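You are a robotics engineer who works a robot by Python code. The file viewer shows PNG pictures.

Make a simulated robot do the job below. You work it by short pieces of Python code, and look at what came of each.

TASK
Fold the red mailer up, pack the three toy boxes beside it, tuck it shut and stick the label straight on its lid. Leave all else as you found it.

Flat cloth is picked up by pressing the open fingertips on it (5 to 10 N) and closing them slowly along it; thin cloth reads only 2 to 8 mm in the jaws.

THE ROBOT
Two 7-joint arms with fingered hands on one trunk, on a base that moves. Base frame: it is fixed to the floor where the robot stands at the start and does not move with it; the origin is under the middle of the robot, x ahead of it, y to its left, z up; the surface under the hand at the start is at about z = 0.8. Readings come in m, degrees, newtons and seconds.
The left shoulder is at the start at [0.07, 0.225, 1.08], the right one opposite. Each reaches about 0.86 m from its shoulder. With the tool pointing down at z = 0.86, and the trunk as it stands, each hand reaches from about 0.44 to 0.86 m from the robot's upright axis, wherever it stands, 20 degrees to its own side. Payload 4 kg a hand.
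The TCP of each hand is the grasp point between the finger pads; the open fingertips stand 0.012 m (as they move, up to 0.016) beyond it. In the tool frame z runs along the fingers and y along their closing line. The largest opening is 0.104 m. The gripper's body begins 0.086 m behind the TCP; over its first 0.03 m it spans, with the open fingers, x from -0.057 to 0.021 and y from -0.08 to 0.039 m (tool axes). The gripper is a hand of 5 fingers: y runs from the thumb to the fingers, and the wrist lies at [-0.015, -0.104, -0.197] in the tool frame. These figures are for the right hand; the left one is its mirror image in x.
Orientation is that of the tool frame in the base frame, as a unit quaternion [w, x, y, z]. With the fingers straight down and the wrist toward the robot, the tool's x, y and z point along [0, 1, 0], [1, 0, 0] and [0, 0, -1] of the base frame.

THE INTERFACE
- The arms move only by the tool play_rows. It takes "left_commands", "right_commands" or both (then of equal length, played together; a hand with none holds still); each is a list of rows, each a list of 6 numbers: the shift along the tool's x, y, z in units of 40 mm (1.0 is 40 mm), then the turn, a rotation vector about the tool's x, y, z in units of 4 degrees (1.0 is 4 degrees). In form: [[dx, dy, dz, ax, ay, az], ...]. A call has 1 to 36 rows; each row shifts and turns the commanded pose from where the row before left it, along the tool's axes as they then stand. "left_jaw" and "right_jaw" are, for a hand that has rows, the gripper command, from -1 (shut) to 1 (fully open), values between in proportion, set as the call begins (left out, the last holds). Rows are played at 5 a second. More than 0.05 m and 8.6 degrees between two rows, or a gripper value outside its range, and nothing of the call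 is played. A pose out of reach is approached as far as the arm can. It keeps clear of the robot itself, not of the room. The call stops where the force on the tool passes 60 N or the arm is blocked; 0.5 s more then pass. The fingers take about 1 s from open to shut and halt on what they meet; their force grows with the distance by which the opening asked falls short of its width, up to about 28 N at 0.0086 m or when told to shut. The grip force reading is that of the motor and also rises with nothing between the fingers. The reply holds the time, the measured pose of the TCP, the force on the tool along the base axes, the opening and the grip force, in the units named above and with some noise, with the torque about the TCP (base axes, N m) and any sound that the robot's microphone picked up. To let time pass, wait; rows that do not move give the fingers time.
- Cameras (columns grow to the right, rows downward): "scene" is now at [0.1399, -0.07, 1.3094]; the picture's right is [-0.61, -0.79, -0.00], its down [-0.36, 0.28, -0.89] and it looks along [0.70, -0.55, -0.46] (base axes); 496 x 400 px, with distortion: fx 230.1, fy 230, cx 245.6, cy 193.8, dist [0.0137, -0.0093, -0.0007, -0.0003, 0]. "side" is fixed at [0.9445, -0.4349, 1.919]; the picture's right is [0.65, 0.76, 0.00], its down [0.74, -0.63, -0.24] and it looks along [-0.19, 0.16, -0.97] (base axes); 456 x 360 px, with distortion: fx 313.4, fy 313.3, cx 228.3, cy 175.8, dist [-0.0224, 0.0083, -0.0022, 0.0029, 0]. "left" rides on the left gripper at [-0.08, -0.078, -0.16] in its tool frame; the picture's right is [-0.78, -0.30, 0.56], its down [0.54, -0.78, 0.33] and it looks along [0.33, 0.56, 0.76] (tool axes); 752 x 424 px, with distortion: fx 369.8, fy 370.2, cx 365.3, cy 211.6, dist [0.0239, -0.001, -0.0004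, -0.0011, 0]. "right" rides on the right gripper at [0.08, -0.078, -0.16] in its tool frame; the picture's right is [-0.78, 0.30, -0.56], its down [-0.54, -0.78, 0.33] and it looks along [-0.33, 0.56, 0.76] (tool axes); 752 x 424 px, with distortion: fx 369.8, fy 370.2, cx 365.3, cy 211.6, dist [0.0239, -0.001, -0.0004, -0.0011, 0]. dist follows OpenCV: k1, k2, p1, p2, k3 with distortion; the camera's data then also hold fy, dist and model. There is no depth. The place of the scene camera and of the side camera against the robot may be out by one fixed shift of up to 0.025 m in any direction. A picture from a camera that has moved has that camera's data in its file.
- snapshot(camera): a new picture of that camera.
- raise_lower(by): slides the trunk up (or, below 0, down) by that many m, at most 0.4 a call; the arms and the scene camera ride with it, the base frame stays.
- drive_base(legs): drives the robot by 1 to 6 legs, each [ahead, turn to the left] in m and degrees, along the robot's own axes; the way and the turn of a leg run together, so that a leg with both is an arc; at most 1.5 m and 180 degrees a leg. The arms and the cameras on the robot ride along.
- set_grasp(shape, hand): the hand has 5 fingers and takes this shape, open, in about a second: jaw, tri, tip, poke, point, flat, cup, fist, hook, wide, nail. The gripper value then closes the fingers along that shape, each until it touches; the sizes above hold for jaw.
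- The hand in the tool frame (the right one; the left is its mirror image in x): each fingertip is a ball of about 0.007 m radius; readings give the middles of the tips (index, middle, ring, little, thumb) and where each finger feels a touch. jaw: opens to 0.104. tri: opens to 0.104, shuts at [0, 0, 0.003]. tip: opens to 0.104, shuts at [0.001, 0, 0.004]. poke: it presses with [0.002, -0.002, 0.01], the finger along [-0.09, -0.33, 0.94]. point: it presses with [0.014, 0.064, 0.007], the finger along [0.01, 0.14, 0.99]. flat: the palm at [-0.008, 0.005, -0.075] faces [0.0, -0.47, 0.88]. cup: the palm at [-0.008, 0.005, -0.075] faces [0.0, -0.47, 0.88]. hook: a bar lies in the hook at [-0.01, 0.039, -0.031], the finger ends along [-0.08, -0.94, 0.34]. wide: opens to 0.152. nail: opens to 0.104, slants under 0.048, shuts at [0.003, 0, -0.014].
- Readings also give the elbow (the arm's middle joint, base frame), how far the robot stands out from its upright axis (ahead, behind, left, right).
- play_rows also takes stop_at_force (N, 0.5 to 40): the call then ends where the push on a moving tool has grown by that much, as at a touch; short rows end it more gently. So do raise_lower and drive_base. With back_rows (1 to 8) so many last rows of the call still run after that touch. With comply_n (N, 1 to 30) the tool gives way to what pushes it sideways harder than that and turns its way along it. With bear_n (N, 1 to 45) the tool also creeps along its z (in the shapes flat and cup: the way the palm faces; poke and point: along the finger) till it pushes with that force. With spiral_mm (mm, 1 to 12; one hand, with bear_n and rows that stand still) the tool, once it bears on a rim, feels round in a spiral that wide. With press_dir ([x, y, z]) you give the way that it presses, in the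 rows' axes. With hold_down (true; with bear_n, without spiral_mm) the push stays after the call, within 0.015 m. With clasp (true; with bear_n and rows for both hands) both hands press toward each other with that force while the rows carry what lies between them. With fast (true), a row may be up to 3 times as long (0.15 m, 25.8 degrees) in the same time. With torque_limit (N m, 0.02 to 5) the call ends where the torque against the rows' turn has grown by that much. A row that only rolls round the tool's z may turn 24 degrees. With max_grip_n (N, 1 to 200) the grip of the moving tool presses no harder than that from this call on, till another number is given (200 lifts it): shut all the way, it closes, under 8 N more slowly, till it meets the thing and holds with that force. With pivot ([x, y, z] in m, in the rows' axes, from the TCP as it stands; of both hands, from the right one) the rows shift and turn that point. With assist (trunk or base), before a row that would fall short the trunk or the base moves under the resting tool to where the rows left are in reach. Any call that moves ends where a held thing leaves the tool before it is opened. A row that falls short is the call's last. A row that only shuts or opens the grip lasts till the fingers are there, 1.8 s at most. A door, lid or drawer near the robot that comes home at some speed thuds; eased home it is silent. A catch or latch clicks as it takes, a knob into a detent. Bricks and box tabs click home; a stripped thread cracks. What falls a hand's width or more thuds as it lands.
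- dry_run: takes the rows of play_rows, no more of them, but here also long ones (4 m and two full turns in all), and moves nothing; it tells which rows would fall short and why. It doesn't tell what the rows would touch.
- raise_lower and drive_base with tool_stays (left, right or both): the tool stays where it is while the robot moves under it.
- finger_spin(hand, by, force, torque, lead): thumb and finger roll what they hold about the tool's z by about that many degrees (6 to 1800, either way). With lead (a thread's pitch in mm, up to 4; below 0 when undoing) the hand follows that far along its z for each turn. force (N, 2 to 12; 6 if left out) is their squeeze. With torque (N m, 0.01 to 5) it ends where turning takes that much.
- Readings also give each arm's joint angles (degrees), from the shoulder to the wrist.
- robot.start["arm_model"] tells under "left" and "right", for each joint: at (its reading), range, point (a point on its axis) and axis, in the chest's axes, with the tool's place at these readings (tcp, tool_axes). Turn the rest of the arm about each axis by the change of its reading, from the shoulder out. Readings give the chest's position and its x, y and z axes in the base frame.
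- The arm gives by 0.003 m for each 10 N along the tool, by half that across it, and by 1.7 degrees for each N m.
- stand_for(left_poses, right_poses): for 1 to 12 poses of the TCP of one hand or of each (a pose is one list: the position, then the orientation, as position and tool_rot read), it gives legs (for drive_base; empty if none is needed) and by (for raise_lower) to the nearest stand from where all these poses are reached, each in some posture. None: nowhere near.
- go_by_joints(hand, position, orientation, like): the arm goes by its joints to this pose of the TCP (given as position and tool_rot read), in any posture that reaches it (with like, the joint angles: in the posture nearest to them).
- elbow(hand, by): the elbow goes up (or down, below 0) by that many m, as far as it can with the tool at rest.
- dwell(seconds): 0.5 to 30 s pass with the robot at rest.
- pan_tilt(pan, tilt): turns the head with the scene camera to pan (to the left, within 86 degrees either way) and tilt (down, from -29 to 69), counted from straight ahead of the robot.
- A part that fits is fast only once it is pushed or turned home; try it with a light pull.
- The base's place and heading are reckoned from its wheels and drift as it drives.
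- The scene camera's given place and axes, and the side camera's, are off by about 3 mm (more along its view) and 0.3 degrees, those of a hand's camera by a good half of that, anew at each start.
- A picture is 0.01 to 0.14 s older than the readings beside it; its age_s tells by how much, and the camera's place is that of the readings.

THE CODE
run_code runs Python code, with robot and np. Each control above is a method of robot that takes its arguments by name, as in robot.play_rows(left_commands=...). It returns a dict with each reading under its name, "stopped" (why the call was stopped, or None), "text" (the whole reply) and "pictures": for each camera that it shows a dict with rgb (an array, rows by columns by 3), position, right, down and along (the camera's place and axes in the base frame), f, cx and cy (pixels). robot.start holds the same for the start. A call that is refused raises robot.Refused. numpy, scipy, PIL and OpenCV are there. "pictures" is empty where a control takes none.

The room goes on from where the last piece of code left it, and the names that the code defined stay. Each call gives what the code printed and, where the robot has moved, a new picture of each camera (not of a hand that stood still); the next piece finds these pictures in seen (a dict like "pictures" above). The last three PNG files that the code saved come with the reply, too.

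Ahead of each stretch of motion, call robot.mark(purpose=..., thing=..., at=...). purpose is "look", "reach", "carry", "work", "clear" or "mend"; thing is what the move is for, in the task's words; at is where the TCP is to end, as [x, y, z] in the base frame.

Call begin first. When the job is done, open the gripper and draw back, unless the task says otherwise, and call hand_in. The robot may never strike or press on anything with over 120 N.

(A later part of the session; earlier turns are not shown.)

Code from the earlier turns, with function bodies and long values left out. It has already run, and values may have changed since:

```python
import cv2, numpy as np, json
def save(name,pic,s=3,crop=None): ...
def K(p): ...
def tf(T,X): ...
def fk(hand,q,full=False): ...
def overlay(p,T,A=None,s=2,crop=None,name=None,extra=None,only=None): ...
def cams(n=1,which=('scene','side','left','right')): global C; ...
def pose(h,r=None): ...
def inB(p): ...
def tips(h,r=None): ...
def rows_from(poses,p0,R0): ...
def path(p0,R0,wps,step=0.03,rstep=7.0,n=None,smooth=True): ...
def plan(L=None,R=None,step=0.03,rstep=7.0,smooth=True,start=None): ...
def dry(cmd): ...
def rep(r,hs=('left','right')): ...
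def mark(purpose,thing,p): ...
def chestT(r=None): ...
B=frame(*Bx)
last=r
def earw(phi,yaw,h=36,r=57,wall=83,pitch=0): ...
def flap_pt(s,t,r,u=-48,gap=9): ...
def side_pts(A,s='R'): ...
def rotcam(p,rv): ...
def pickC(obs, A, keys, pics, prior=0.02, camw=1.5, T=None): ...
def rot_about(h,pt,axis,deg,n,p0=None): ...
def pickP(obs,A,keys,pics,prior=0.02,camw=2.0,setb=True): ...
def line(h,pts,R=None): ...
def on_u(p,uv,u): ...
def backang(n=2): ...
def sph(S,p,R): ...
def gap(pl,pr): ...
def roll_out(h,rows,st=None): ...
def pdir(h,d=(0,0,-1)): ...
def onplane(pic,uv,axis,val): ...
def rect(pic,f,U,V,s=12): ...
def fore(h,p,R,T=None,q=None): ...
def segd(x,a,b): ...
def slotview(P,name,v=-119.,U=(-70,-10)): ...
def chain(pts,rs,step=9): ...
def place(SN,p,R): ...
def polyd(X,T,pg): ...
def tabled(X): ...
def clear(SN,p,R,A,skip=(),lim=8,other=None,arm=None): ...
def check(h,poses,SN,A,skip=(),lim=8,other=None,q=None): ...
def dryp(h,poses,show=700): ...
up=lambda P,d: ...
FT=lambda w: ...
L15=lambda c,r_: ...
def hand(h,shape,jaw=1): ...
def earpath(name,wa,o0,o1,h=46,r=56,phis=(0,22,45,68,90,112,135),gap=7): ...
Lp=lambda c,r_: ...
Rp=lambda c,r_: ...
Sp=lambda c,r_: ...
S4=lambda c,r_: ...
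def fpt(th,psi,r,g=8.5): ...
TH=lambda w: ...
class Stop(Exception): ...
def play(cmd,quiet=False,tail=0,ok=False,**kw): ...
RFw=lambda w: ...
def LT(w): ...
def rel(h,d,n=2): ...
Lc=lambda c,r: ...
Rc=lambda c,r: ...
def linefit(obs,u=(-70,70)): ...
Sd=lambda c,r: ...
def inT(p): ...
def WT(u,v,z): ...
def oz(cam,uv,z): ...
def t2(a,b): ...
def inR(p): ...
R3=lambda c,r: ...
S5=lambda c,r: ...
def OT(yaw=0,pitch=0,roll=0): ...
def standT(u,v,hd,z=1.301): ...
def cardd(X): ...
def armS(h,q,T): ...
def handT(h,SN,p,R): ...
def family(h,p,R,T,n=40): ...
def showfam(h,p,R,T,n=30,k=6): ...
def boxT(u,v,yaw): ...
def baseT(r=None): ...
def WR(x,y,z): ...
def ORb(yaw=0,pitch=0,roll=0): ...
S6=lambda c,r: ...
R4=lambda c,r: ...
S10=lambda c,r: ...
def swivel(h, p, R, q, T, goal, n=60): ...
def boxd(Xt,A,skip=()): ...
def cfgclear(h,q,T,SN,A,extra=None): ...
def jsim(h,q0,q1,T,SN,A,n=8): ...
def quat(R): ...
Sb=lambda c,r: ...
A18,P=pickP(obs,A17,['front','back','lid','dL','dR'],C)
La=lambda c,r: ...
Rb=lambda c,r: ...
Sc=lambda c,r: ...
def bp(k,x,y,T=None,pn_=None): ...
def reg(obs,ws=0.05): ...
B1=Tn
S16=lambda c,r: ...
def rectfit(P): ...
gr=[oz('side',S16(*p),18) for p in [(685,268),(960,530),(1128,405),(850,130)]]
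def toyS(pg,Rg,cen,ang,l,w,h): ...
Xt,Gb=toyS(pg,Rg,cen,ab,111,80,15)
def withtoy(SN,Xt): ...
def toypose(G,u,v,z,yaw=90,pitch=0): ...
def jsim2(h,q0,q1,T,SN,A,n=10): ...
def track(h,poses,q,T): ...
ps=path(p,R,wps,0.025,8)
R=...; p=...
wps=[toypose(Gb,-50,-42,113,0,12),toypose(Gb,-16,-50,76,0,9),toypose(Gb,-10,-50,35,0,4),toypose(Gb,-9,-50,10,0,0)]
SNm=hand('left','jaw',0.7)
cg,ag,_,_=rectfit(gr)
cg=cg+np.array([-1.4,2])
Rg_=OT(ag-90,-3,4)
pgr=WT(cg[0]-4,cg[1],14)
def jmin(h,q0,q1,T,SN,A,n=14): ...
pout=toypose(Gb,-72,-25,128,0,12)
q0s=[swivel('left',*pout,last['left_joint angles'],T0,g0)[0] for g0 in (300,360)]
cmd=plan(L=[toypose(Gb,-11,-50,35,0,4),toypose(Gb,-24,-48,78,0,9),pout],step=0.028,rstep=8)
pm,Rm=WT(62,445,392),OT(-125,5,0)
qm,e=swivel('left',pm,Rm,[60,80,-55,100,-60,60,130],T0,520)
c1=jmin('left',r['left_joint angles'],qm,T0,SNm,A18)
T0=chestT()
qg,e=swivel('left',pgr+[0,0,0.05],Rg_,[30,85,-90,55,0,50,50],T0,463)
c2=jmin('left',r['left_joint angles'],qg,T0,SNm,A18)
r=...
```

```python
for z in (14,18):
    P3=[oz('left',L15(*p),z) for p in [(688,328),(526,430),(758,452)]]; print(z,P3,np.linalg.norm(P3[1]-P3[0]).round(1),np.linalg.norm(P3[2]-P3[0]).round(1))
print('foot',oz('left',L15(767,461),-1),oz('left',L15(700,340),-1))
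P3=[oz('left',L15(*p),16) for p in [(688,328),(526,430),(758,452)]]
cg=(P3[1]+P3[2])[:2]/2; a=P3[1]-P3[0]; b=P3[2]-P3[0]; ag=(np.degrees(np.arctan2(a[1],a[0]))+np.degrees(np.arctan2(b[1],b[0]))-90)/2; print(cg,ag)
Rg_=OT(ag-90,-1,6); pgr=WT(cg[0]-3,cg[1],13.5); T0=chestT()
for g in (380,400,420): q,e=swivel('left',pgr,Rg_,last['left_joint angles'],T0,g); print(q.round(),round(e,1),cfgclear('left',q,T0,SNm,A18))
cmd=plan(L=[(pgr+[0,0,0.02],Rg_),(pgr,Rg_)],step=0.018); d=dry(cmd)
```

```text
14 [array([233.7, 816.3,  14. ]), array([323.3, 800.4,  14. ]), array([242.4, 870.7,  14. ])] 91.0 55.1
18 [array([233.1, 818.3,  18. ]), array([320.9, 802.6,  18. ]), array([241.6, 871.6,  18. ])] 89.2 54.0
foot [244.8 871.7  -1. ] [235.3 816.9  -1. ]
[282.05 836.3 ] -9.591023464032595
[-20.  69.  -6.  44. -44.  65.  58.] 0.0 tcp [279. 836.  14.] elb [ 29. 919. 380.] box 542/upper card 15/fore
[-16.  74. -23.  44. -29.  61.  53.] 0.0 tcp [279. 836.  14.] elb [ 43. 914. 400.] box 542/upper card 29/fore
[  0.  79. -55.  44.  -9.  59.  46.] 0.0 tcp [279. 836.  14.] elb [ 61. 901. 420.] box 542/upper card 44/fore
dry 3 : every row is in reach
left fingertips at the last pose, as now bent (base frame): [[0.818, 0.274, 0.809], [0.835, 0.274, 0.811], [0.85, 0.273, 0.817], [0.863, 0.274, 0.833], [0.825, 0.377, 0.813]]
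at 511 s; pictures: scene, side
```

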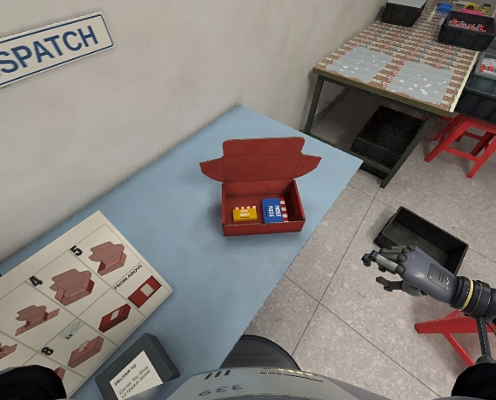

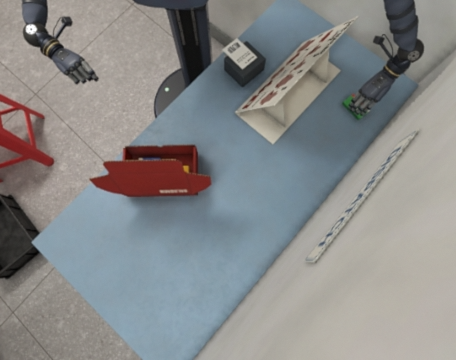

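```python
Rg_=OT(ag-90,-1,4)
cmd=plan(L=[(pgr+[0,0,0.02],Rg_),(pgr-[0,0,0.001],Rg_)],step=0.018)
r=play(cmd,tail=1,left_jaw=0.45); print([inT(x) for x in tips('left')]); print(cfgclear('left',r['left_joint angles'],chestT(),SNm,A18))
r=play({'left_commands':[[0]*6]},left_jaw=-1,max_grip_n=12)
print([inT(x) for x in tips('left')]); print(cfgclear('left',r['left_joint angles'],chestT(),SNm,A18))
pg,Rg=pose('left')
cams(4)
save('a.png',C['left'],1.5)
overlay(C['scene'],B,A18,6,(190,130,330,250),'b.png',only=['front','back','sL','sR','lid'])
```

```text
t 512.5 stopped: None base [0.1753, 0.0042, -41.8] chest z 1.3027
  > left joints allow a turn about the tool's z of: [30.0, -280.0]
  > stops so far: 1, the hardest at 64 N
  left tcp [-259.2  731.3   11.5] F [ 0.3 -0.4  0. ] w 0.0753 g 0.1 idx [-237.1  693.1    5.1] thumb [-286.4  767.7    9.9] q [-10  74 -30  41 -29  64  54] elb [-469.  610.  399.]
[array([266.5, 793.8,   5.1]), array([282.5, 789.7,   6.5]), array([298.4, 785.8,  12.9]), array([312. , 786. ,  26.7]), array([287.8, 880.6,   9.9])]
tcp [278. 836.  13.] elb [ 48. 907. 398.] box 543/upper card 32/fore
t 514.0 stopped: None base [0.1753, 0.0042, -41.8] chest z 1.3027
  > left_mean force: [-0.08, -0.01, 0.33]
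  > left_touch: [[-0.0066, 0.0261, 0.0043], [0.0114, 0.0247, 0.0043], [0.0269, 0.0239, 0.0011], -, [-0.0009, -0.0287, 0.003]]
  > right_mean force: [0.04, -0.13, 0.02]
  > left joints allow a turn about the tool's z of: [30.0, -280.0]
  > stops so far: 1, the hardest at 64 N
  left tcp [-258.8  731.5   12. ] F [-0.3  0.5  1.1] w 0.0503 g 12.5 idx [-245.   703.4    7. ] thumb [-280.8  758.6    9.3] q [-10  74 -30  41 -29  64  54] elb [-468.  608.  398.]
[array([268.7, 806.6,   7. ]), array([286.5, 803.9,   8.3]), array([302.2, 801.9,  12.8]), array([314. , 785.7,  25.5]), array([284.9, 870.3,   9.3])]
tcp [279. 836.  13.] elb [ 49. 907. 398.] box 543/upper card 32/fore
at 514 s; pictures: scene, left, side, a.png, b.png
```

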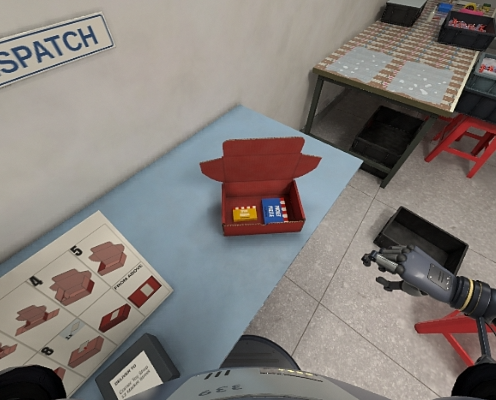

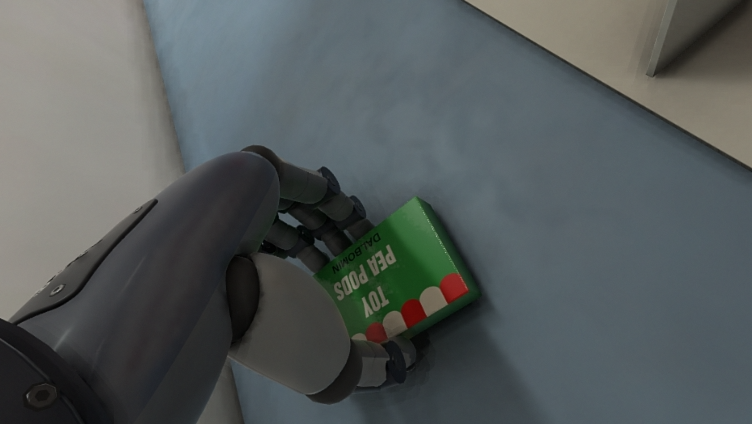

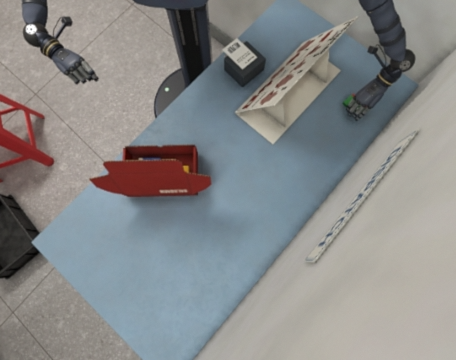

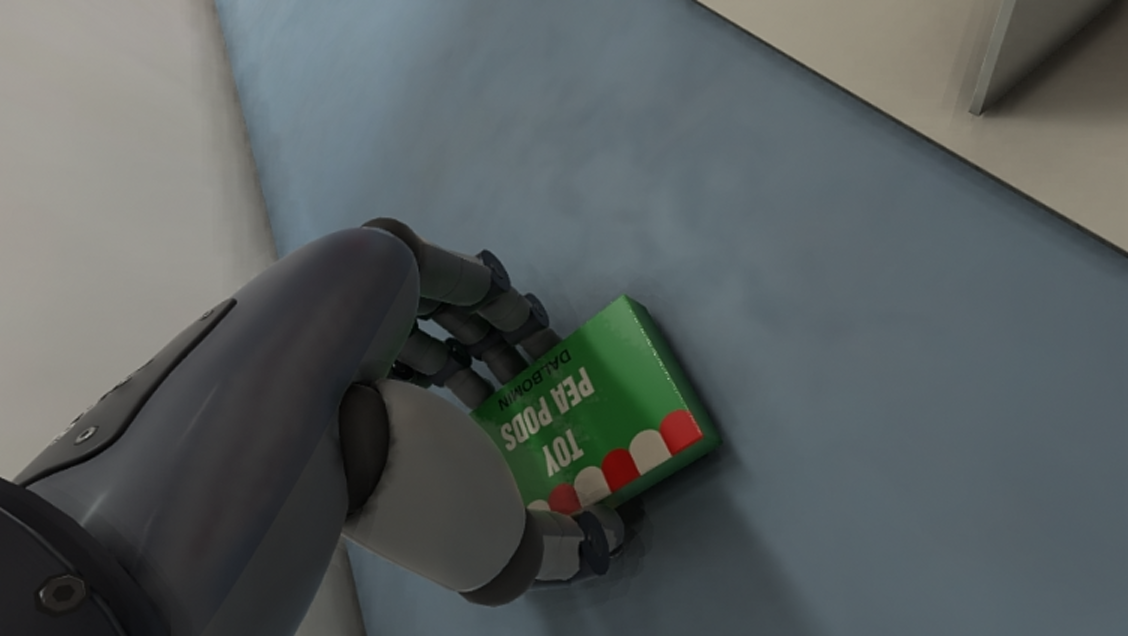

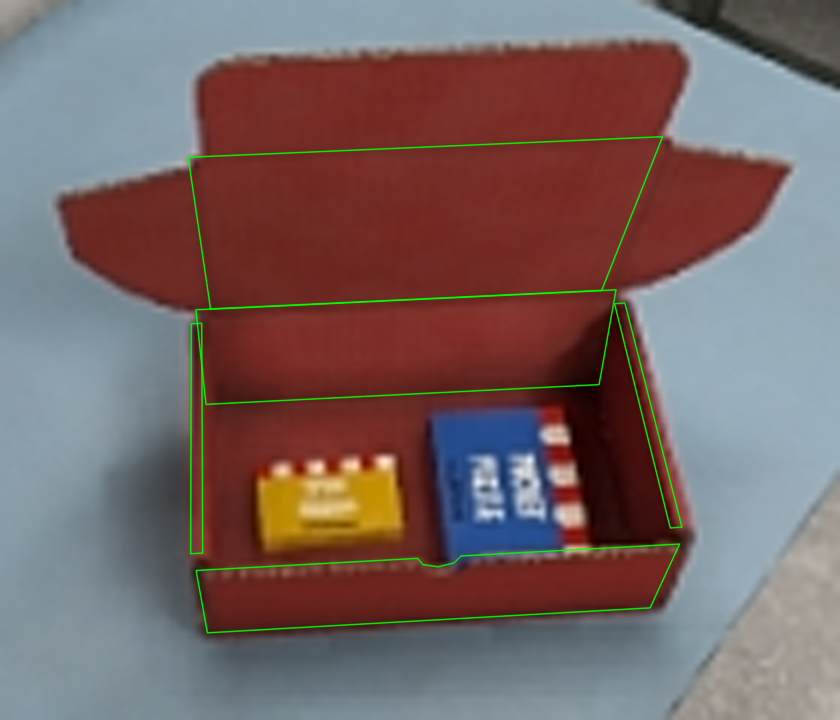

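```python
f0,f1=oz('left',L15(642,308),-1),oz('left',L15(720,443),-1); print(f0,f1,oz('left',L15(625,294),17),oz('left',L15(705,437),17))
e=(f1-f0)[:2]; e/=np.linalg.norm(e); ag=-9.5; e=np.array([-np.sin(np.radians(ag)),np.cos(np.radians(ag))]); cen=(f0+f1)[:2]/2+45*np.array([e[1],-e[0]])-[1,0]; print(cen)
Xg,Gg=toyS(pg,Rg,cen,ag,90,55,18)
SNg=withtoy(hand('left','jaw',0.05),Xg); T0=chestT()
pl=pg+[0,0,0.11]-B1[:3,1]*0.025
pre=toypose(Gg,-110,45,160,-6,6); q1,e=swivel('left',*pre,[70,25,-95,95,-90,50,140],T0,450); print(q1.round())
for g0 in (440,480):
    q0,e=swivel('left',pl,Rg,last['left_joint angles'],T0,g0); print('lift',q0.round(),e)
    for pm_,o,g in (((62,445,392),(-125,5,0),520),((110,380,330),(-130,0,0),460),((130,390,310),(-128,0,0),450),((90,400,360),(-130,0,0),490)):
        qm,e=swivel('left',WT(*pm_),OT(*o),[60,70,-55,100,-60,70,130],T0,g); print(pm_,qm.round(),round(e,1),jmin('left',q0,qm,T0,SNg,A18),jmin('left',qm,q1,T0,SNg,A18))
```

```text
[235.8 817.3  -1. ] [243.1 871.5  -1. ] [233.9 820.1  17. ] [241.2 873.3  17. ]
[282.83285207 836.97285774]
[  81.   32. -102.  106. -101.   40.  160.]
lift [-55.  73.  36.  65. -51.  67.  77.] 3.554447978966673e-13
(62, 445, 392) [101.  77. -88. 113. -56.  68. 139.] 0.0 (204, 27) (63, 112)
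(110, 380, 330) [ 74.  60. -63.  95. -70.  77. 133.] 0.0 (147, 47) (35, 98)
(130, 390, 310) [ 69.  62. -61.  93. -71.  77. 130.] 0.0 (152, 49) (34, 80)
(90, 400, 360) [ 83.  65. -72. 101. -65.  75. 136.] 0.0 (166, 32) (46, 109)
lift [-64.  77.  48.  66. -39.  63.  72.] 97.64466511315935
(62, 445, 392) [101.  77. -88. 113. -56.  68. 139.] 0.0 (212, 37) (63, 112)
(110, 380, 330) [ 74.  60. -63.  95. -70.  77. 133.] 0.0 (148, 43) (35, 98)
(130, 390, 310) [ 69.  62. -61.  93. -71.  77. 130.] 0.0 (154, 46) (34, 80)
(90, 400, 360) [ 83.  65. -72. 101. -65.  75. 136.] 0.0 (170, 32) (46, 109)
at 514 s; pictures: none, as the robot has not moved
```

```python
pfin=toypose(Gg,-9,-50,18,0,0); mark('carry','green toy box',pfin[0])
r=play(plan(L=[(pl,Rg)],step=0.036)); print(cfgclear('left',r['left_joint angles'],chestT(),SNg,A18))
T0=chestT(); pm,Rm=WT(115,385,330),OT(-130,0,0)
qm,e=swivel('left',pm,Rm,[60,70,-55,100,-60,70,130],T0,462)
c1=jmin('left',r['left_joint angles'],qm,T0,SNg,A18); print(qm.round(),c1); assert min(c1)>25
r=robot.go_by_joints(hand='left',position=[float(x) for x in pm],orientation=quat(Rm),like=[float(x) for x in qm]); rep(r,('left',)); assert not r['stopped']
T0=chestT(); q1,e=swivel('left',*pre,[70,25,-95,95,-90,50,140],T0,450)
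c2=jmin('left',r['left_joint angles'],q1,T0,SNg,A18); print(q1.round(),c2); assert min(c2)>20
r=robot.go_by_joints(hand='left',position=[float(x) for x in pre[0]],orientation=quat(pre[1]),like=[float(x) for x in q1]); rep(r,('left',)); assert not r['stopped']
p,R=pose('left')
wps=[toypose(Gg,-48,-42,110,0,8),toypose(Gg,-18,-50,72,0,6),toypose(Gg,-11,-50,42,0,2),toypose(Gg,-10,-50,26,0,0)]
ps=path(p,R,wps,0.025,8); cmd={'left_commands':rows_from(ps,p,R)}; d=dry(cmd)
for p,R in ps: print(inB(p),clear(SNg,p,R,A18,('base',),14))
cams(2,('left',)); save('a.png',C['left'],1.5)
```

```text
t 515.4 stopped: None base [0.1754, 0.0042, -41.8] chest z 1.3024
  > left_touch: [[-0.0055, 0.0264, 0.0039], [0.0114, 0.0237, 0.0045], [0.0267, 0.0251, -0.0001], -, [0.0004, -0.0296, 0.0036]]
  > left joints allow a turn about the tool's z of: [30.0, -60.0]
  > stops so far: 1, the hardest at 64 N
  left tcp [-242.3  715.6  121.7] F [0.5 0.2 0.9] w 0.048 g 12.2 idx [-228.7  688.3  116.5] thumb [-262.6  742.1  119.2] q [-30 103 -40  65  15  56  43] elb [-421.  616.  548.]
tcp [280. 813. 121.] elb [ 86. 880. 546.] box 543/upper card 80/cam
[ 74.  61. -64.  95. -69.  77. 132.] (154, 10)
Traceback (most recent call last):
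  File "code249", line 6, in <module>
    c1=jmin('left',r['left_joint angles'],qm,T0,SNg,A18); print(qm.round(),c1); assert min(c1)>25
                                                                                       ^^^^^^^^^^
AssertionError
at 515 s; pictures: scene, left, side
```

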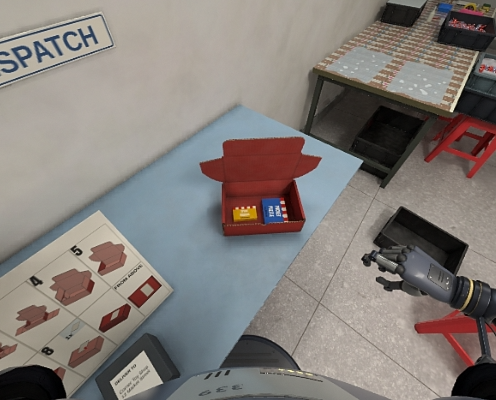

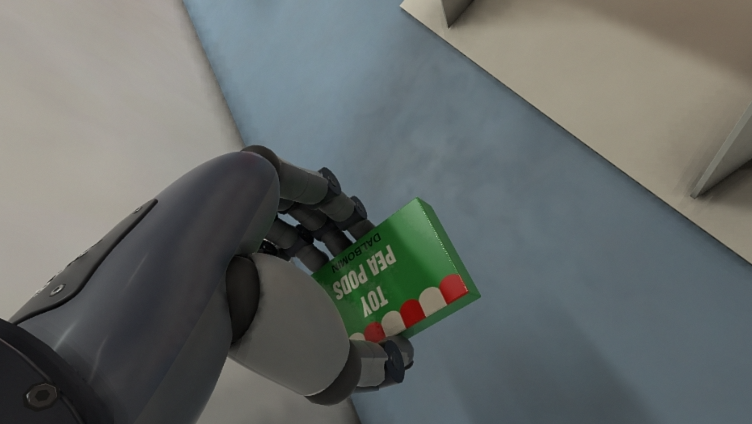

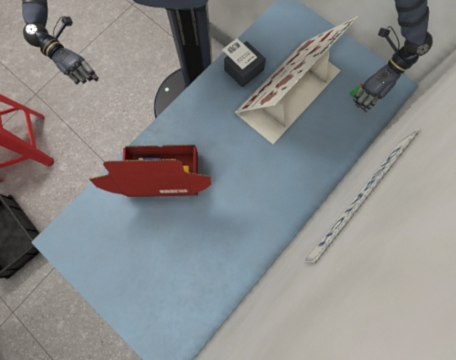

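```python
wps=[(WT(278,700,190),OT(-100,0,3)),(WT(258,560,235),OT(-106,0,2)),(WT(195,425,270),OT(-120,0,2)),(WT(92,352,280),OT(-134,0,2))]
cmd=plan(L=wps,step=0.038,rstep=8); d=dry(cmd); assert 'every row' in d['text']
r=play(cmd); print(cfgclear('left',r['left_joint angles'],chestT(),SNg,A18))
T0=chestT(); q1,e=swivel('left',*pre,[70,25,-95,95,-90,50,140],T0,450)
c2=jmin('left',r['left_joint angles'],q1,T0,SNg,A18); print(q1.round(),c2); assert min(c2)>18
r=robot.go_by_joints(hand='left',position=[float(x) for x in pre[0]],orientation=quat(pre[1]),like=[float(x) for x in q1]); rep(r,('left',)); assert not r['stopped']
p,R=pose('left')
wps=[toypose(Gg,-48,-42,110,0,8),toypose(Gg,-18,-50,72,0,6),toypose(Gg,-11,-50,42,0,2),toypose(Gg,-10,-50,26,0,0)]
ps=path(p,R,wps,0.025,8); cmd={'left_commands':rows_from(ps,p,R)}; d=dry(cmd)
for p,R in ps: print(inB(p),clear(SNg,p,R,A18,('base',),14))
cams(2,('left',)); save('a.png',C['left'],1.5)
```

```text
dry 15 : every row is in reach
left fingertips at the last pose, as now bent (base frame): [[0.694, -0.206, 1.078], [0.708, -0.215, 1.079], [0.722, -0.225, 1.084], [0.727, -0.242, 1.096], [0.735, -0.156, 1.08]]
t 518.9 stopped: None base [0.1754, 0.0042, -41.8] chest z 1.3026
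  > left_touch: [[-0.0051, 0.0246, 0.0046], [0.011, 0.0251, 0.0041], [0.0269, 0.0253, 0.0002], -, [0.0011, -0.0286, 0.0026]]
  > left joints allow a turn about the tool's z of: [40.0, -40.0]
  > stops so far: 1, the hardest at 64 N
  left tcp [-30.1 262.  281.5] F [ 0.7 -0.4  0.4] w 0.0483 g 11.8 idx [-33.  231.3 276.9] thumb [-31.3 296.6 278.4] q [-51 142  24  94  -8  40  89] elb [-257.  482.  654.]
tcp [ 90. 349. 281.] elb [ 96. 666. 654.] box 95/toy card 112/toy
[  81.   32. -102.  106. -101.   40.  160.] (51, 0)
Traceback (most recent call last):
  File "code250", line 6, in <module>
    c2=jmin('left',r['left_joint angles'],q1,T0,SNg,A18); print(q1.round(),c2); assert min(c2)>18
                                                                                       ^^^^^^^^^^
AssertionError
at 519 s; pictures: scene, left, side
```

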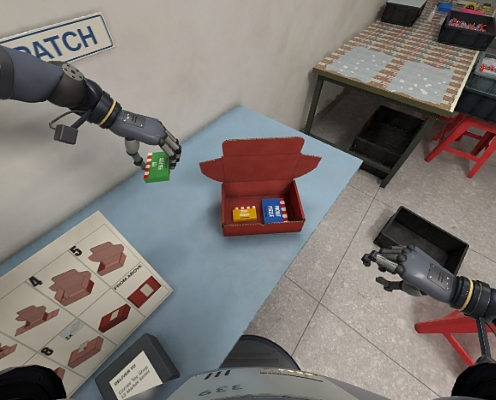

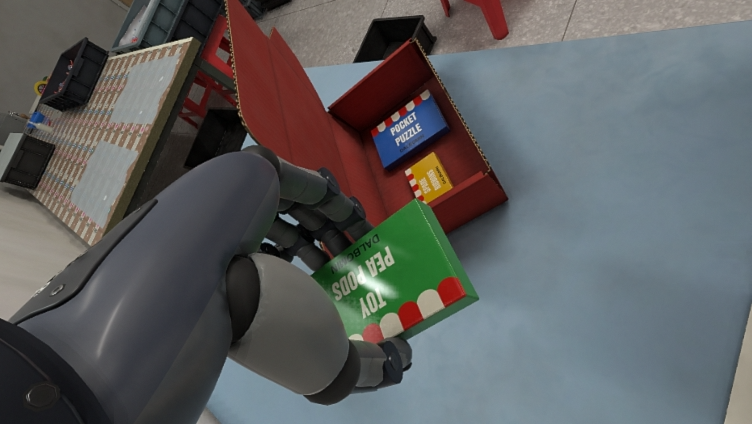

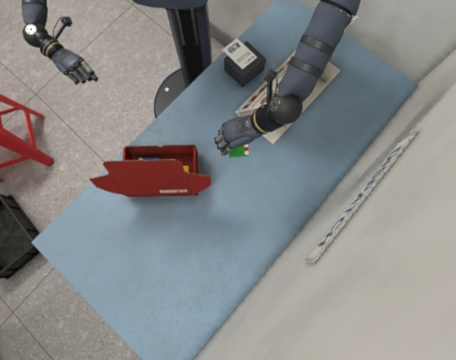

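```python
qn=np.array(last['left_joint angles']); res=[]
for pp in ((-110,45,160,-6,6),(-120,20,170,-6,6),(-110,0,150,-4,6),(-130,60,220,-6,6),(-100,-20,140,-4,6)):
    pre_=toypose(Gg,*pp)
    for g,seed in ((450,[70,25,-95,95,-90,50,140]),(520,[95,30,-125,100,-80,30,140]),(580,[110,30,-140,100,-30,20,100])):
        q1,e=swivel('left',*pre_,seed,T0,g)
        if e<2: print(pp,g,q1.round(),jmin('left',qn,q1,T0,SNg,A18))
q1,e=swivel('left',*pre,[70,25,-95,95,-90,50,140],T0,450)
jsim2('left',qn,q1,T0,SNg,A18,8)
p,R=pose('left')
wps=[(WT(-20,305,240),OT(-142,0,4)),toypose(Gg,-85,40,160,-4,6),toypose(Gg,-48,-42,110,0,8),toypose(Gg,-18,-50,72,0,6),toypose(Gg,-11,-50,42,0,2),toypose(Gg,-10,-50,20,0,0)]
d=dry(plan(L=wps,step=0.035))
```

```text
(-110, 45, 160, -6, 6) 450 [  81.   32. -102.  106. -101.   40.  160.] (51, 0)
(-110, 45, 160, -6, 6) 520 [  95.   27. -121.  106.  -94.   25.  163.] (54, -2)
(-110, 45, 160, -6, 6) 580 [ 107.   18. -136.  106.  -82.   11.  161.] (54, -12)
(-120, 20, 170, -6, 6) 450 [  81.   28. -101.  107. -104.   42.  165.] (51, -6)
(-120, 20, 170, -6, 6) 520 [  95.   24. -118.  107.  -98.   28.  170.] (56, 1)
(-120, 20, 170, -6, 6) 580 [ 106.   16. -133.  107.  -90.   14.  170.] (57, 0)
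(-110, 0, 150, -4, 6) 450 [  81.   24. -105.  102. -106.   38.  169.] (27, -8)
(-130, 60, 220, -6, 6) 450 [  79.   37.  -90.  115. -100.   51.  162.] (95, -11)
(-130, 60, 220, -6, 6) 520 [  95.   35. -109.  115.  -94.   37.  165.] (89, 3)
(-130, 60, 220, -6, 6) 580 [ 108.   30. -124.  115.  -87.   25.  165.] (76, 4)
(-100, -20, 140, -4, 6) 450 [  82.   19. -106.   97. -104.   36.  168.] (10, -21)
(-100, -20, 140, -4, 6) 580 [ 106.    3. -140.   97.  -79.    5.  169.] (28, -21)
   0.0 tcp [ 90. 349. 281.] elb [ 96. 666. 654.] box 95/toy card 112/toy tilt 2
   0.12 tcp [195. 454. 303.] elb [ 89. 769. 660.] box 225/mid card 71/toy tilt 7
   0.25 tcp [230. 541. 281.] elb [ 77. 852. 622.] box 304/idx card 81/toy tilt 5
   0.38 tcp [212. 570. 225.] elb [ 71. 898. 553.] box 314/idx card 71/toy tilt 2
   0.5 tcp [160. 533. 168.] elb [ 75. 898. 476.] box 261/idx card 47/idx tilt 10
   0.62 tcp [ 87. 452. 138.] elb [ 89. 851. 412.] box 171/mid card 9/thumb tilt 15
   0.75 tcp [  3. 365. 139.] elb [107. 772. 383.] box 72/mid card 14/fore tilt 14
   0.88 tcp [-75. 300. 156.] elb [117. 676. 396.] box 53/toy card 63/fore tilt 8
   1.0 tcp [-127.  263.  172.] elb [108. 586. 450.] box 82/toy card 125/fore tilt 10
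dry 14 : left hand would fall short: row 5, 6, 7, 8, 9, 10, 11, 12, 13, 14 (row 5: joint 1, 2 at its end (1 is at the shoulder); short by 0.012 m and 0.0 degrees; another posture of the arm reaches the last pose; with assist the robot looks for a place from which the rows are in reach)
left fingertips at the last pose, as now bent (base frame): [[0.512, -0.463, 0.83], [0.525, -0.473, 0.831], [0.537, -0.483, 0.836], [0.542, -0.499, 0.848], [0.558, -0.416, 0.833]]
at 519 s; pictures: scene, side
```

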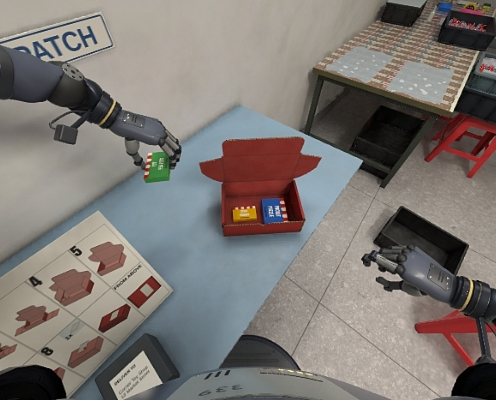

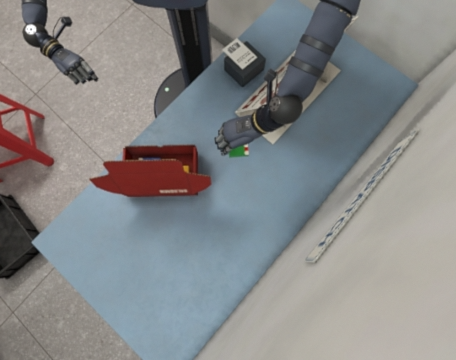

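```python
q1,e=swivel('left',*pre,[70,25,-95,95,-90,50,140],T0,450)
for pm_,o,g in (((62,445,392),(-125,5,0),520),((90,360,300),(-134,0,2),440),((60,360,330),(-134,0,2),470),((0,340,330),(-138,0,2),480),((-60,310,320),(-140,0,4),490),((20,380,380),(-134,0,2),500),((-40,330,360),(-138,0,2),510)):
    qm,e=swivel('left',WT(*pm_),OT(*o),[70,60,-65,100,-70,70,130],T0,g); print(pm_,qm.round(),round(e,1),jmin('left',qn,qm,T0,SNg,A18,20),jmin('left',qm,q1,T0,SNg,A18))
qm,e=swivel('left',WT(60,360,330),OT(-134,0,2),[70,60,-65,100,-70,70,130],T0,470)
jsim2('left',qn,qm,T0,SNg,A18,8)
```

```text
(62, 445, 392) [101.  77. -88. 113. -56.  68. 139.] 0.0 (95, 84) (63, 112)
(90, 360, 300) [ 69.  57. -62.  96. -74.  75. 131.] 0.0 (95, 20) (37, 104)
(60, 360, 330) [ 78.  58. -70. 102. -71.  72. 137.] 0.0 (95, 20) (47, 125)
(0, 340, 330) [ 83.  54. -76. 107. -72.  68. 142.] 0.0 (95, 16) (66, 125)
(-60, 310, 320) [ 87.  47. -83. 111. -77.  60. 151.] 0.0 (91, 8) (82, 125)
(20, 380, 380) [ 87.  61. -73. 110. -67.  72. 145.] 0.0 (95, 58) (65, 125)
(-40, 330, 360) [ 91.  51. -82. 111. -70.  65. 150.] 0.0 (95, 31) (78, 125)
   0.0 tcp [ 90. 349. 281.] elb [ 96. 666. 654.] box 95/toy card 112/toy tilt 2
   0.12 tcp [172. 426. 332.] elb [ 85. 753. 672.] box 208/mid card 83/toy tilt 6
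   0.25 tcp [210. 498. 352.] elb [ 71. 830. 656.] box 289/idx card 98/toy tilt 6
   0.38 tcp [216. 543. 344.] elb [ 62. 885. 612.] box 326/idx card 97/toy tilt 5
   0.5 tcp [200. 550. 320.] elb [ 62. 909. 555.] box 318/idx card 73/toy tilt 8
   0.62 tcp [171. 519. 299.] elb [ 74. 900. 498.] box 275/mid card 41/toy tilt 12
   0.75 tcp [134. 467. 293.] elb [ 95. 861. 459.] box 215/ring card 20/toy tilt 13
   0.88 tcp [ 95. 410. 305.] elb [118. 802. 448.] box 159/toy card 66/toy tilt 9
   1.0 tcp [ 60. 360. 330.] elb [133. 735. 470.] box 126/lit card 125/toy tilt 2
at 519 s; pictures: none, as the robot has not moved
```

```python
pm,Rm=WT(20,380,382),OT(-134,0,2)
qm,e=swivel('left',pm,Rm,[70,60,-65,100,-70,70,130],T0,500)
mark('mend','green toy box',pm)
r=robot.go_by_joints(hand='left',position=[float(x) for x in pm],orientation=quat(Rm),like=[float(x) for x in qm]); rep(r,('left',)); assert not r['stopped']
T0=chestT(); pre=toypose(Gg,-100,10,150,-4,6); q1,e=swivel('left',*pre,[70,25,-95,95,-90,50,140],T0,430)
c2=jmin('left',r['left_joint angles'],q1,T0,SNg,A18); print(q1.round(),c2); assert min(c2)>18
mark('carry','green toy box',pfin[0])
r=robot.go_by_joints(hand='left',position=[float(x) for x in pre[0]],orientation=quat(pre[1]),like=[float(x) for x in q1]); rep(r,('left',)); assert not r['stopped']
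p,R=pose('left')
wps=[toypose(Gg,-48,-42,110,0,8),toypose(Gg,-18,-50,72,0,6),toypose(Gg,-11,-50,42,0,2),toypose(Gg,-10,-50,26,0,0)]
ps=path(p,R,wps,0.025,8); cmd={'left_commands':rows_from(ps,p,R)}; d=dry(cmd)
for p,R in ps: print(inB(p),clear(SNg,p,R,A18,('base',),14))
cams(2,('left',)); save('a.png',C['left'],1.5)
```

```text
Traceback (most recent call last):
  File "code253", line 5, in <module>
    r=robot.go_by_joints(hand='left',position=[float(x) for x in pm],orientation=quat(Rm),like=[float(x) for x in qm]); rep(r,('left',)); assert not r['stopped']
Refused: it found no way there; nothing moved
at 519 s; pictures: scene, side
```

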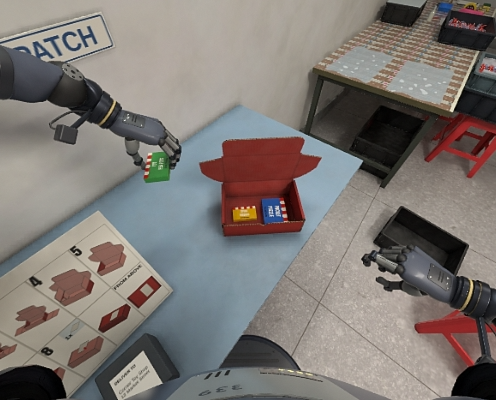

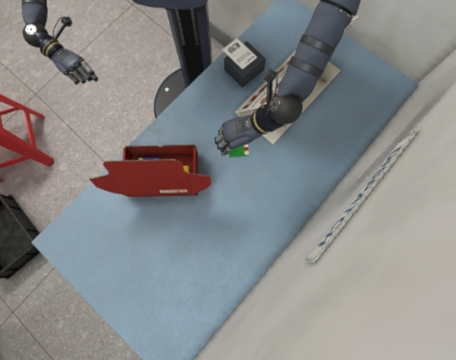

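```python
def jdev(h,q0,q1,T,n=20):
    P=np.array([tf(T,fk(h,np.array(q0)+(np.array(q1)-np.array(q0))*k)[0]) for k in np.linspace(0,1,n+1)])
    d=P[-1]-P[0]; t=np.clip((P-P[0])@d/(d@d),0,1); return round(np.linalg.norm(P-P[0]-t[:,None]*d,axis=1).max()*1000),round((min(P[0,2],P[-1,2])-P[:,2].min())*1000)
pre=toypose(Gg,-100,10,150,-4,6); q1,e=swivel('left',*pre,[70,25,-95,95,-90,50,140],T0,430)
print(jdev('left',qn,qm,T0))
for pm_,o,g in (((62,445,392),(-125,5,0),520),((100,460,400),(-128,0,2),490),((110,470,390),(-128,0,2),470),((80,470,420),(-130,0,2),500),((120,440,380),(-130,0,2),480),((60,470,420),(-130,0,2),480)):
    qm,e=swivel('left',WT(*pm_),OT(*o),[60,70,-50,100,-60,70,130],T0,g); print(pm_,qm.round(),round(e,1),jmin('left',qn,qm,T0,SNg,A18,20),jdev('left',qn,qm,T0),jmin('left',qm,q1,T0,SNg,A18),jdev('left',qm,q1,T0))
```

```text
(221, 0)
(62, 445, 392) [101.  77. -88. 113. -56.  68. 139.] 0.0 (95, 84) (178, 0) (46, 114) (55, 0)
(100, 460, 400) [ 78.  74. -58. 107. -63.  82. 137.] 0.0 (95, 85) (129, 0) (38, 106) (53, 0)
(110, 470, 390) [ 65.  74. -44. 106. -65.  85. 136.] 0.0 (95, 84) (106, 0) (39, 93) (51, 0)
(80, 470, 420) [ 83.  76. -61. 110. -60.  83. 138.] 0.0 (95, 86) (128, 0) (43, 115) (56, 0)
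(120, 440, 380) [ 76.  70. -59. 101. -65.  82. 132.] 0.0 (95, 82) (146, 0) (30, 96) (50, 0)
(60, 470, 420) [ 71.  73. -46. 114. -63.  85. 144.] 0.0 (95, 84) (120, 0) (52, 115) (49, 0)
at 519 s; pictures: none, as the robot has not moved
```

```python
pm,Rm=WT(60,460,410),OT(-130,0,2)
qm,e=swivel('left',pm,Rm,[60,70,-50,100,-60,70,130],T0,480); print(qm.round(),jmin('left',qn,qm,T0,SNg,A18,20),jdev('left',qn,qm,T0))
mark('mend','green toy box',pm)
r=robot.go_by_joints(hand='left',position=[float(x) for x in pm],orientation=quat(Rm),like=[float(x) for x in qm]); rep(r,('left',)); assert not r['stopped']
T0=chestT(); q1,e=swivel('left',*pre,[70,25,-95,95,-90,50,140],T0,430)
c2=jmin('left',r['left_joint angles'],q1,T0,SNg,A18); print(q1.round(),c2); assert min(c2)>18
mark('carry','green toy box',pfin[0])
r=robot.go_by_joints(hand='left',position=[float(x) for x in pre[0]],orientation=quat(pre[1]),like=[float(x) for x in q1]); rep(r,('left',)); assert not r['stopped']
p,R=pose('left')
wps=[toypose(Gg,-48,-42,110,0,8),toypose(Gg,-18,-50,72,0,6),toypose(Gg,-11,-50,42,0,2),toypose(Gg,-10,-50,26,0,0)]
ps=path(p,R,wps,0.025,8); cmd={'left_commands':rows_from(ps,p,R)}; d=dry(cmd)
for p,R in ps: print(inB(p),clear(SNg,p,R,A18,('base',),14))
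cams(2,('left',)); save('a.png',C['left'],1.5)
```

```text
[ 72.  73. -49. 113. -64.  83. 143.] (95, 83) (130, 0)
t 523.5 stopped: None base [0.1753, 0.0042, -41.8] chest z 1.3046
  > left_touch: [[-0.0063, 0.0261, 0.0036], [0.0102, 0.0248, 0.004], [0.0276, 0.0253, 0.001], -, [0.0003, -0.0279, 0.0031]]
  > stops so far: 1, the hardest at 64 N
  left tcp [-132.3  314.5  409.8] F [-0.4 -0.4 -0.7] w 0.0483 g 11.9 idx [-133.3  283.7  405.5] thumb [-136.8  347.6  406.2] q [ 70  72 -47 113 -65  84 144] elb [-355.  598.  476.]
[  77.   26.  -99.  101. -105.   42.  164.] (52, 115)
t 525.6 stopped: None base [0.1753, 0.0042, -41.8] chest z 1.3043
  > left_touch: [[-0.0065, 0.0249, 0.0053], [0.0102, 0.0255, 0.0045], [0.027, 0.0247, 0.0009], -, [0.0016, -0.0284, 0.0033]]
  > stops so far: 1, the hardest at 64 N
  left tcp [-104.1    9.3  161.5] F [-0.3  0.2 -0.2] w 0.0479 g 11.5 idx [-111.3  -20.2  156.1] thumb [-99.5  43.6 159.5] q [  74   26  -95  101 -106   44  163] elb [-189.  404.  418.]
dry 8 : every row is in reach
left fingertips at the last pose, as now bent (base frame): [[0.51, -0.463, 0.834], [0.523, -0.473, 0.835], [0.536, -0.483, 0.839], [0.54, -0.501, 0.853], [0.556, -0.417, 0.837]]
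[-88.9  -8.7 153.6] 
[-74.6 -23.9 143.3] 
[-61.3 -36.3 131.2] 
[-49.  -45.8 117.8] 
[-33.4 -50.4 101.2] front/toy:11
[-21.4 -51.7  82.2] 
[-15.2 -51.7  60.4] 
[-12.7 -51.7  38. ] sR/mid:10 iR/mid:10
at 526 s; pictures: scene, left, side, a.png
```

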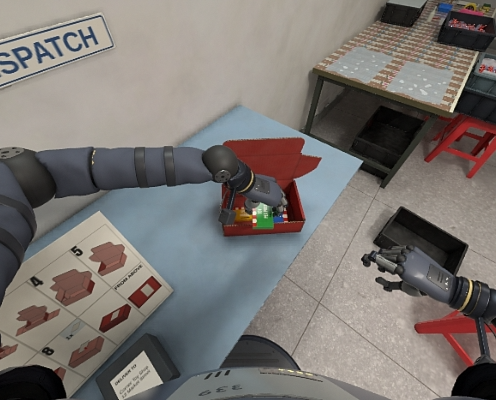

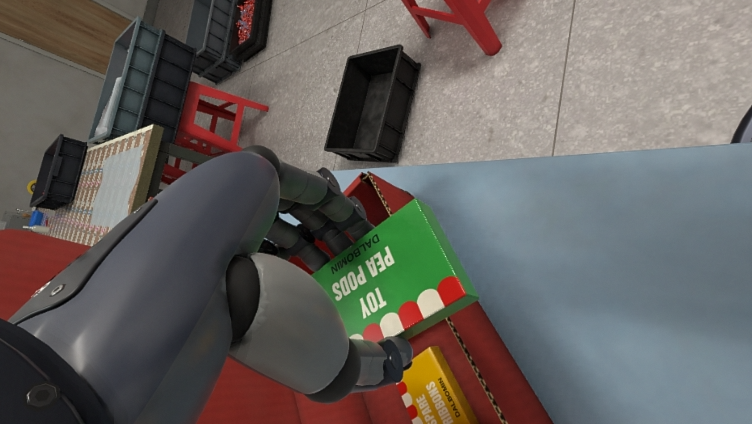

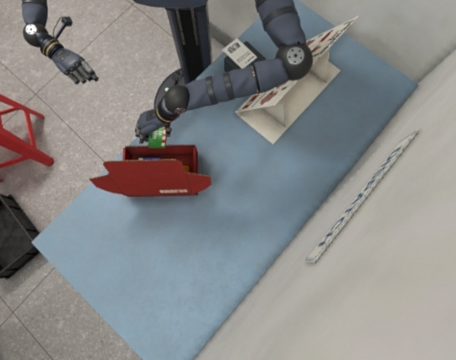

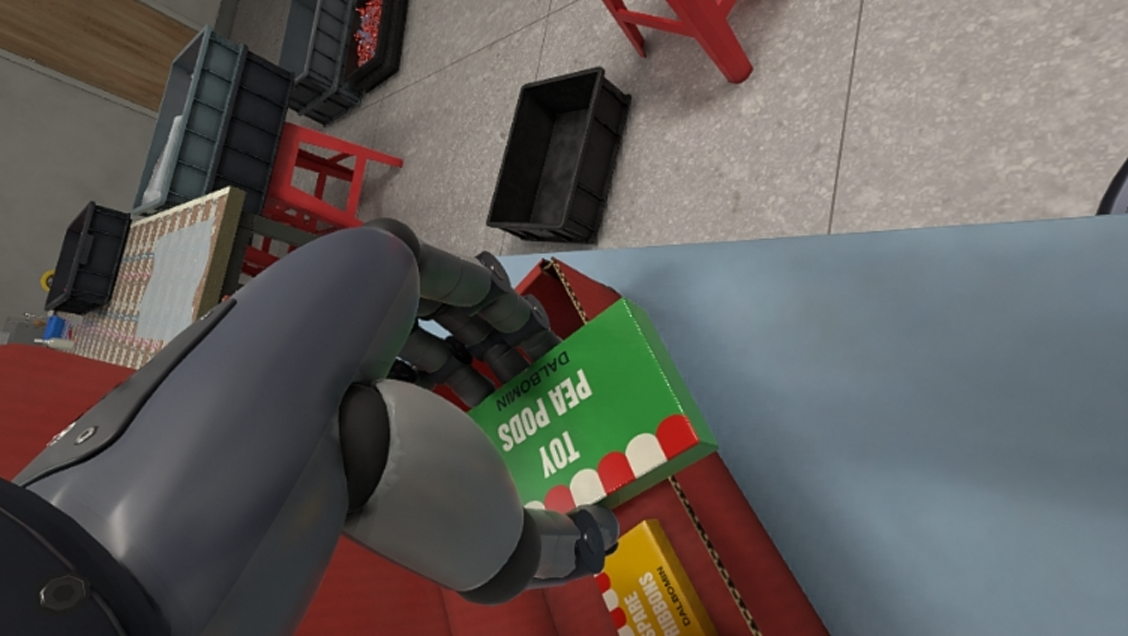

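```python
wps=[toypose(Gg,-48,-42,112,0,8),toypose(Gg,-17,-48,72,0,6),toypose(Gg,-10,-48,42,0,2),toypose(Gg,-9,-48,25,0,0)]
r=play(plan(L=wps,step=0.025,rstep=8)); print(cfgclear('left',r['left_joint angles'],chestT(),SNg,A18))
r=play(rel('left',(0,0,-12),3),ok=True,stop_at_force=1.8)
cams(4)
overlay(C['scene'],B,A18,6,(190,130,330,250),'a.png',only=['front','back','sL','sR','lid'])
```

```text
t 527.7 stopped: None base [0.1754, 0.0042, -41.8] chest z 1.3043
  > left_touch: [[-0.0059, 0.0252, 0.0038], [0.0092, 0.026, 0.0041], [0.0266, 0.0255, 0.0014], -, [0.0002, -0.0289, 0.0035]]
  > left joints allow a turn about the tool's z of: [20.0, -10.0]
  > stops so far: 1, the hardest at 64 N
  left tcp [-12.2 -52.3  39.3] F [ 0.2 -0.4 -1.1] w 0.0477 g 12.0 idx [-17.9 -82.3  34.7] thumb [-12.3 -19.1  37.7] q [ 61   2 -88  49 -86  44 127] elb [-198.  270.  344.]
tcp [-127.  122.   39.] elb [-17. 479. 343.] box 10/mid card 95/upper
t 529.0 stopped: stopped in row 3 (left hand): the force on the tool changed by as much as was asked; the commanded pose now lies on the row's line, as far along as the tool got base [0.1753, 0.0042, -41.8] chest z 1.3043
  > left_touch: [[-0.0059, 0.0259, 0.0048], [0.0101, 0.0243, 0.0038], [0.0263, 0.024, 0.0014], -, [-0.0002, -0.0293, 0.0032]]
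  > left joints allow a turn about the tool's z of: [20.0, -10.0]
  > stops so far: 1, the hardest at 64 N
  > stopped in row 3 (left hand): the force on the tool changed by as much as was asked; the commanded pose now lies on the row's line, as far along as the tool got
  left tcp [-11.  -52.4  32.3] F [ 0.2 -0.2  0.6] w 0.0477 g 11.6 idx [-16.7 -82.4  27.6] thumb [-11.5 -18.2  30.5] q [ 60   1 -88  47 -86  43 125] elb [-201.  269.  335.]
at 529 s; pictures: scene, left, side, a.png
```

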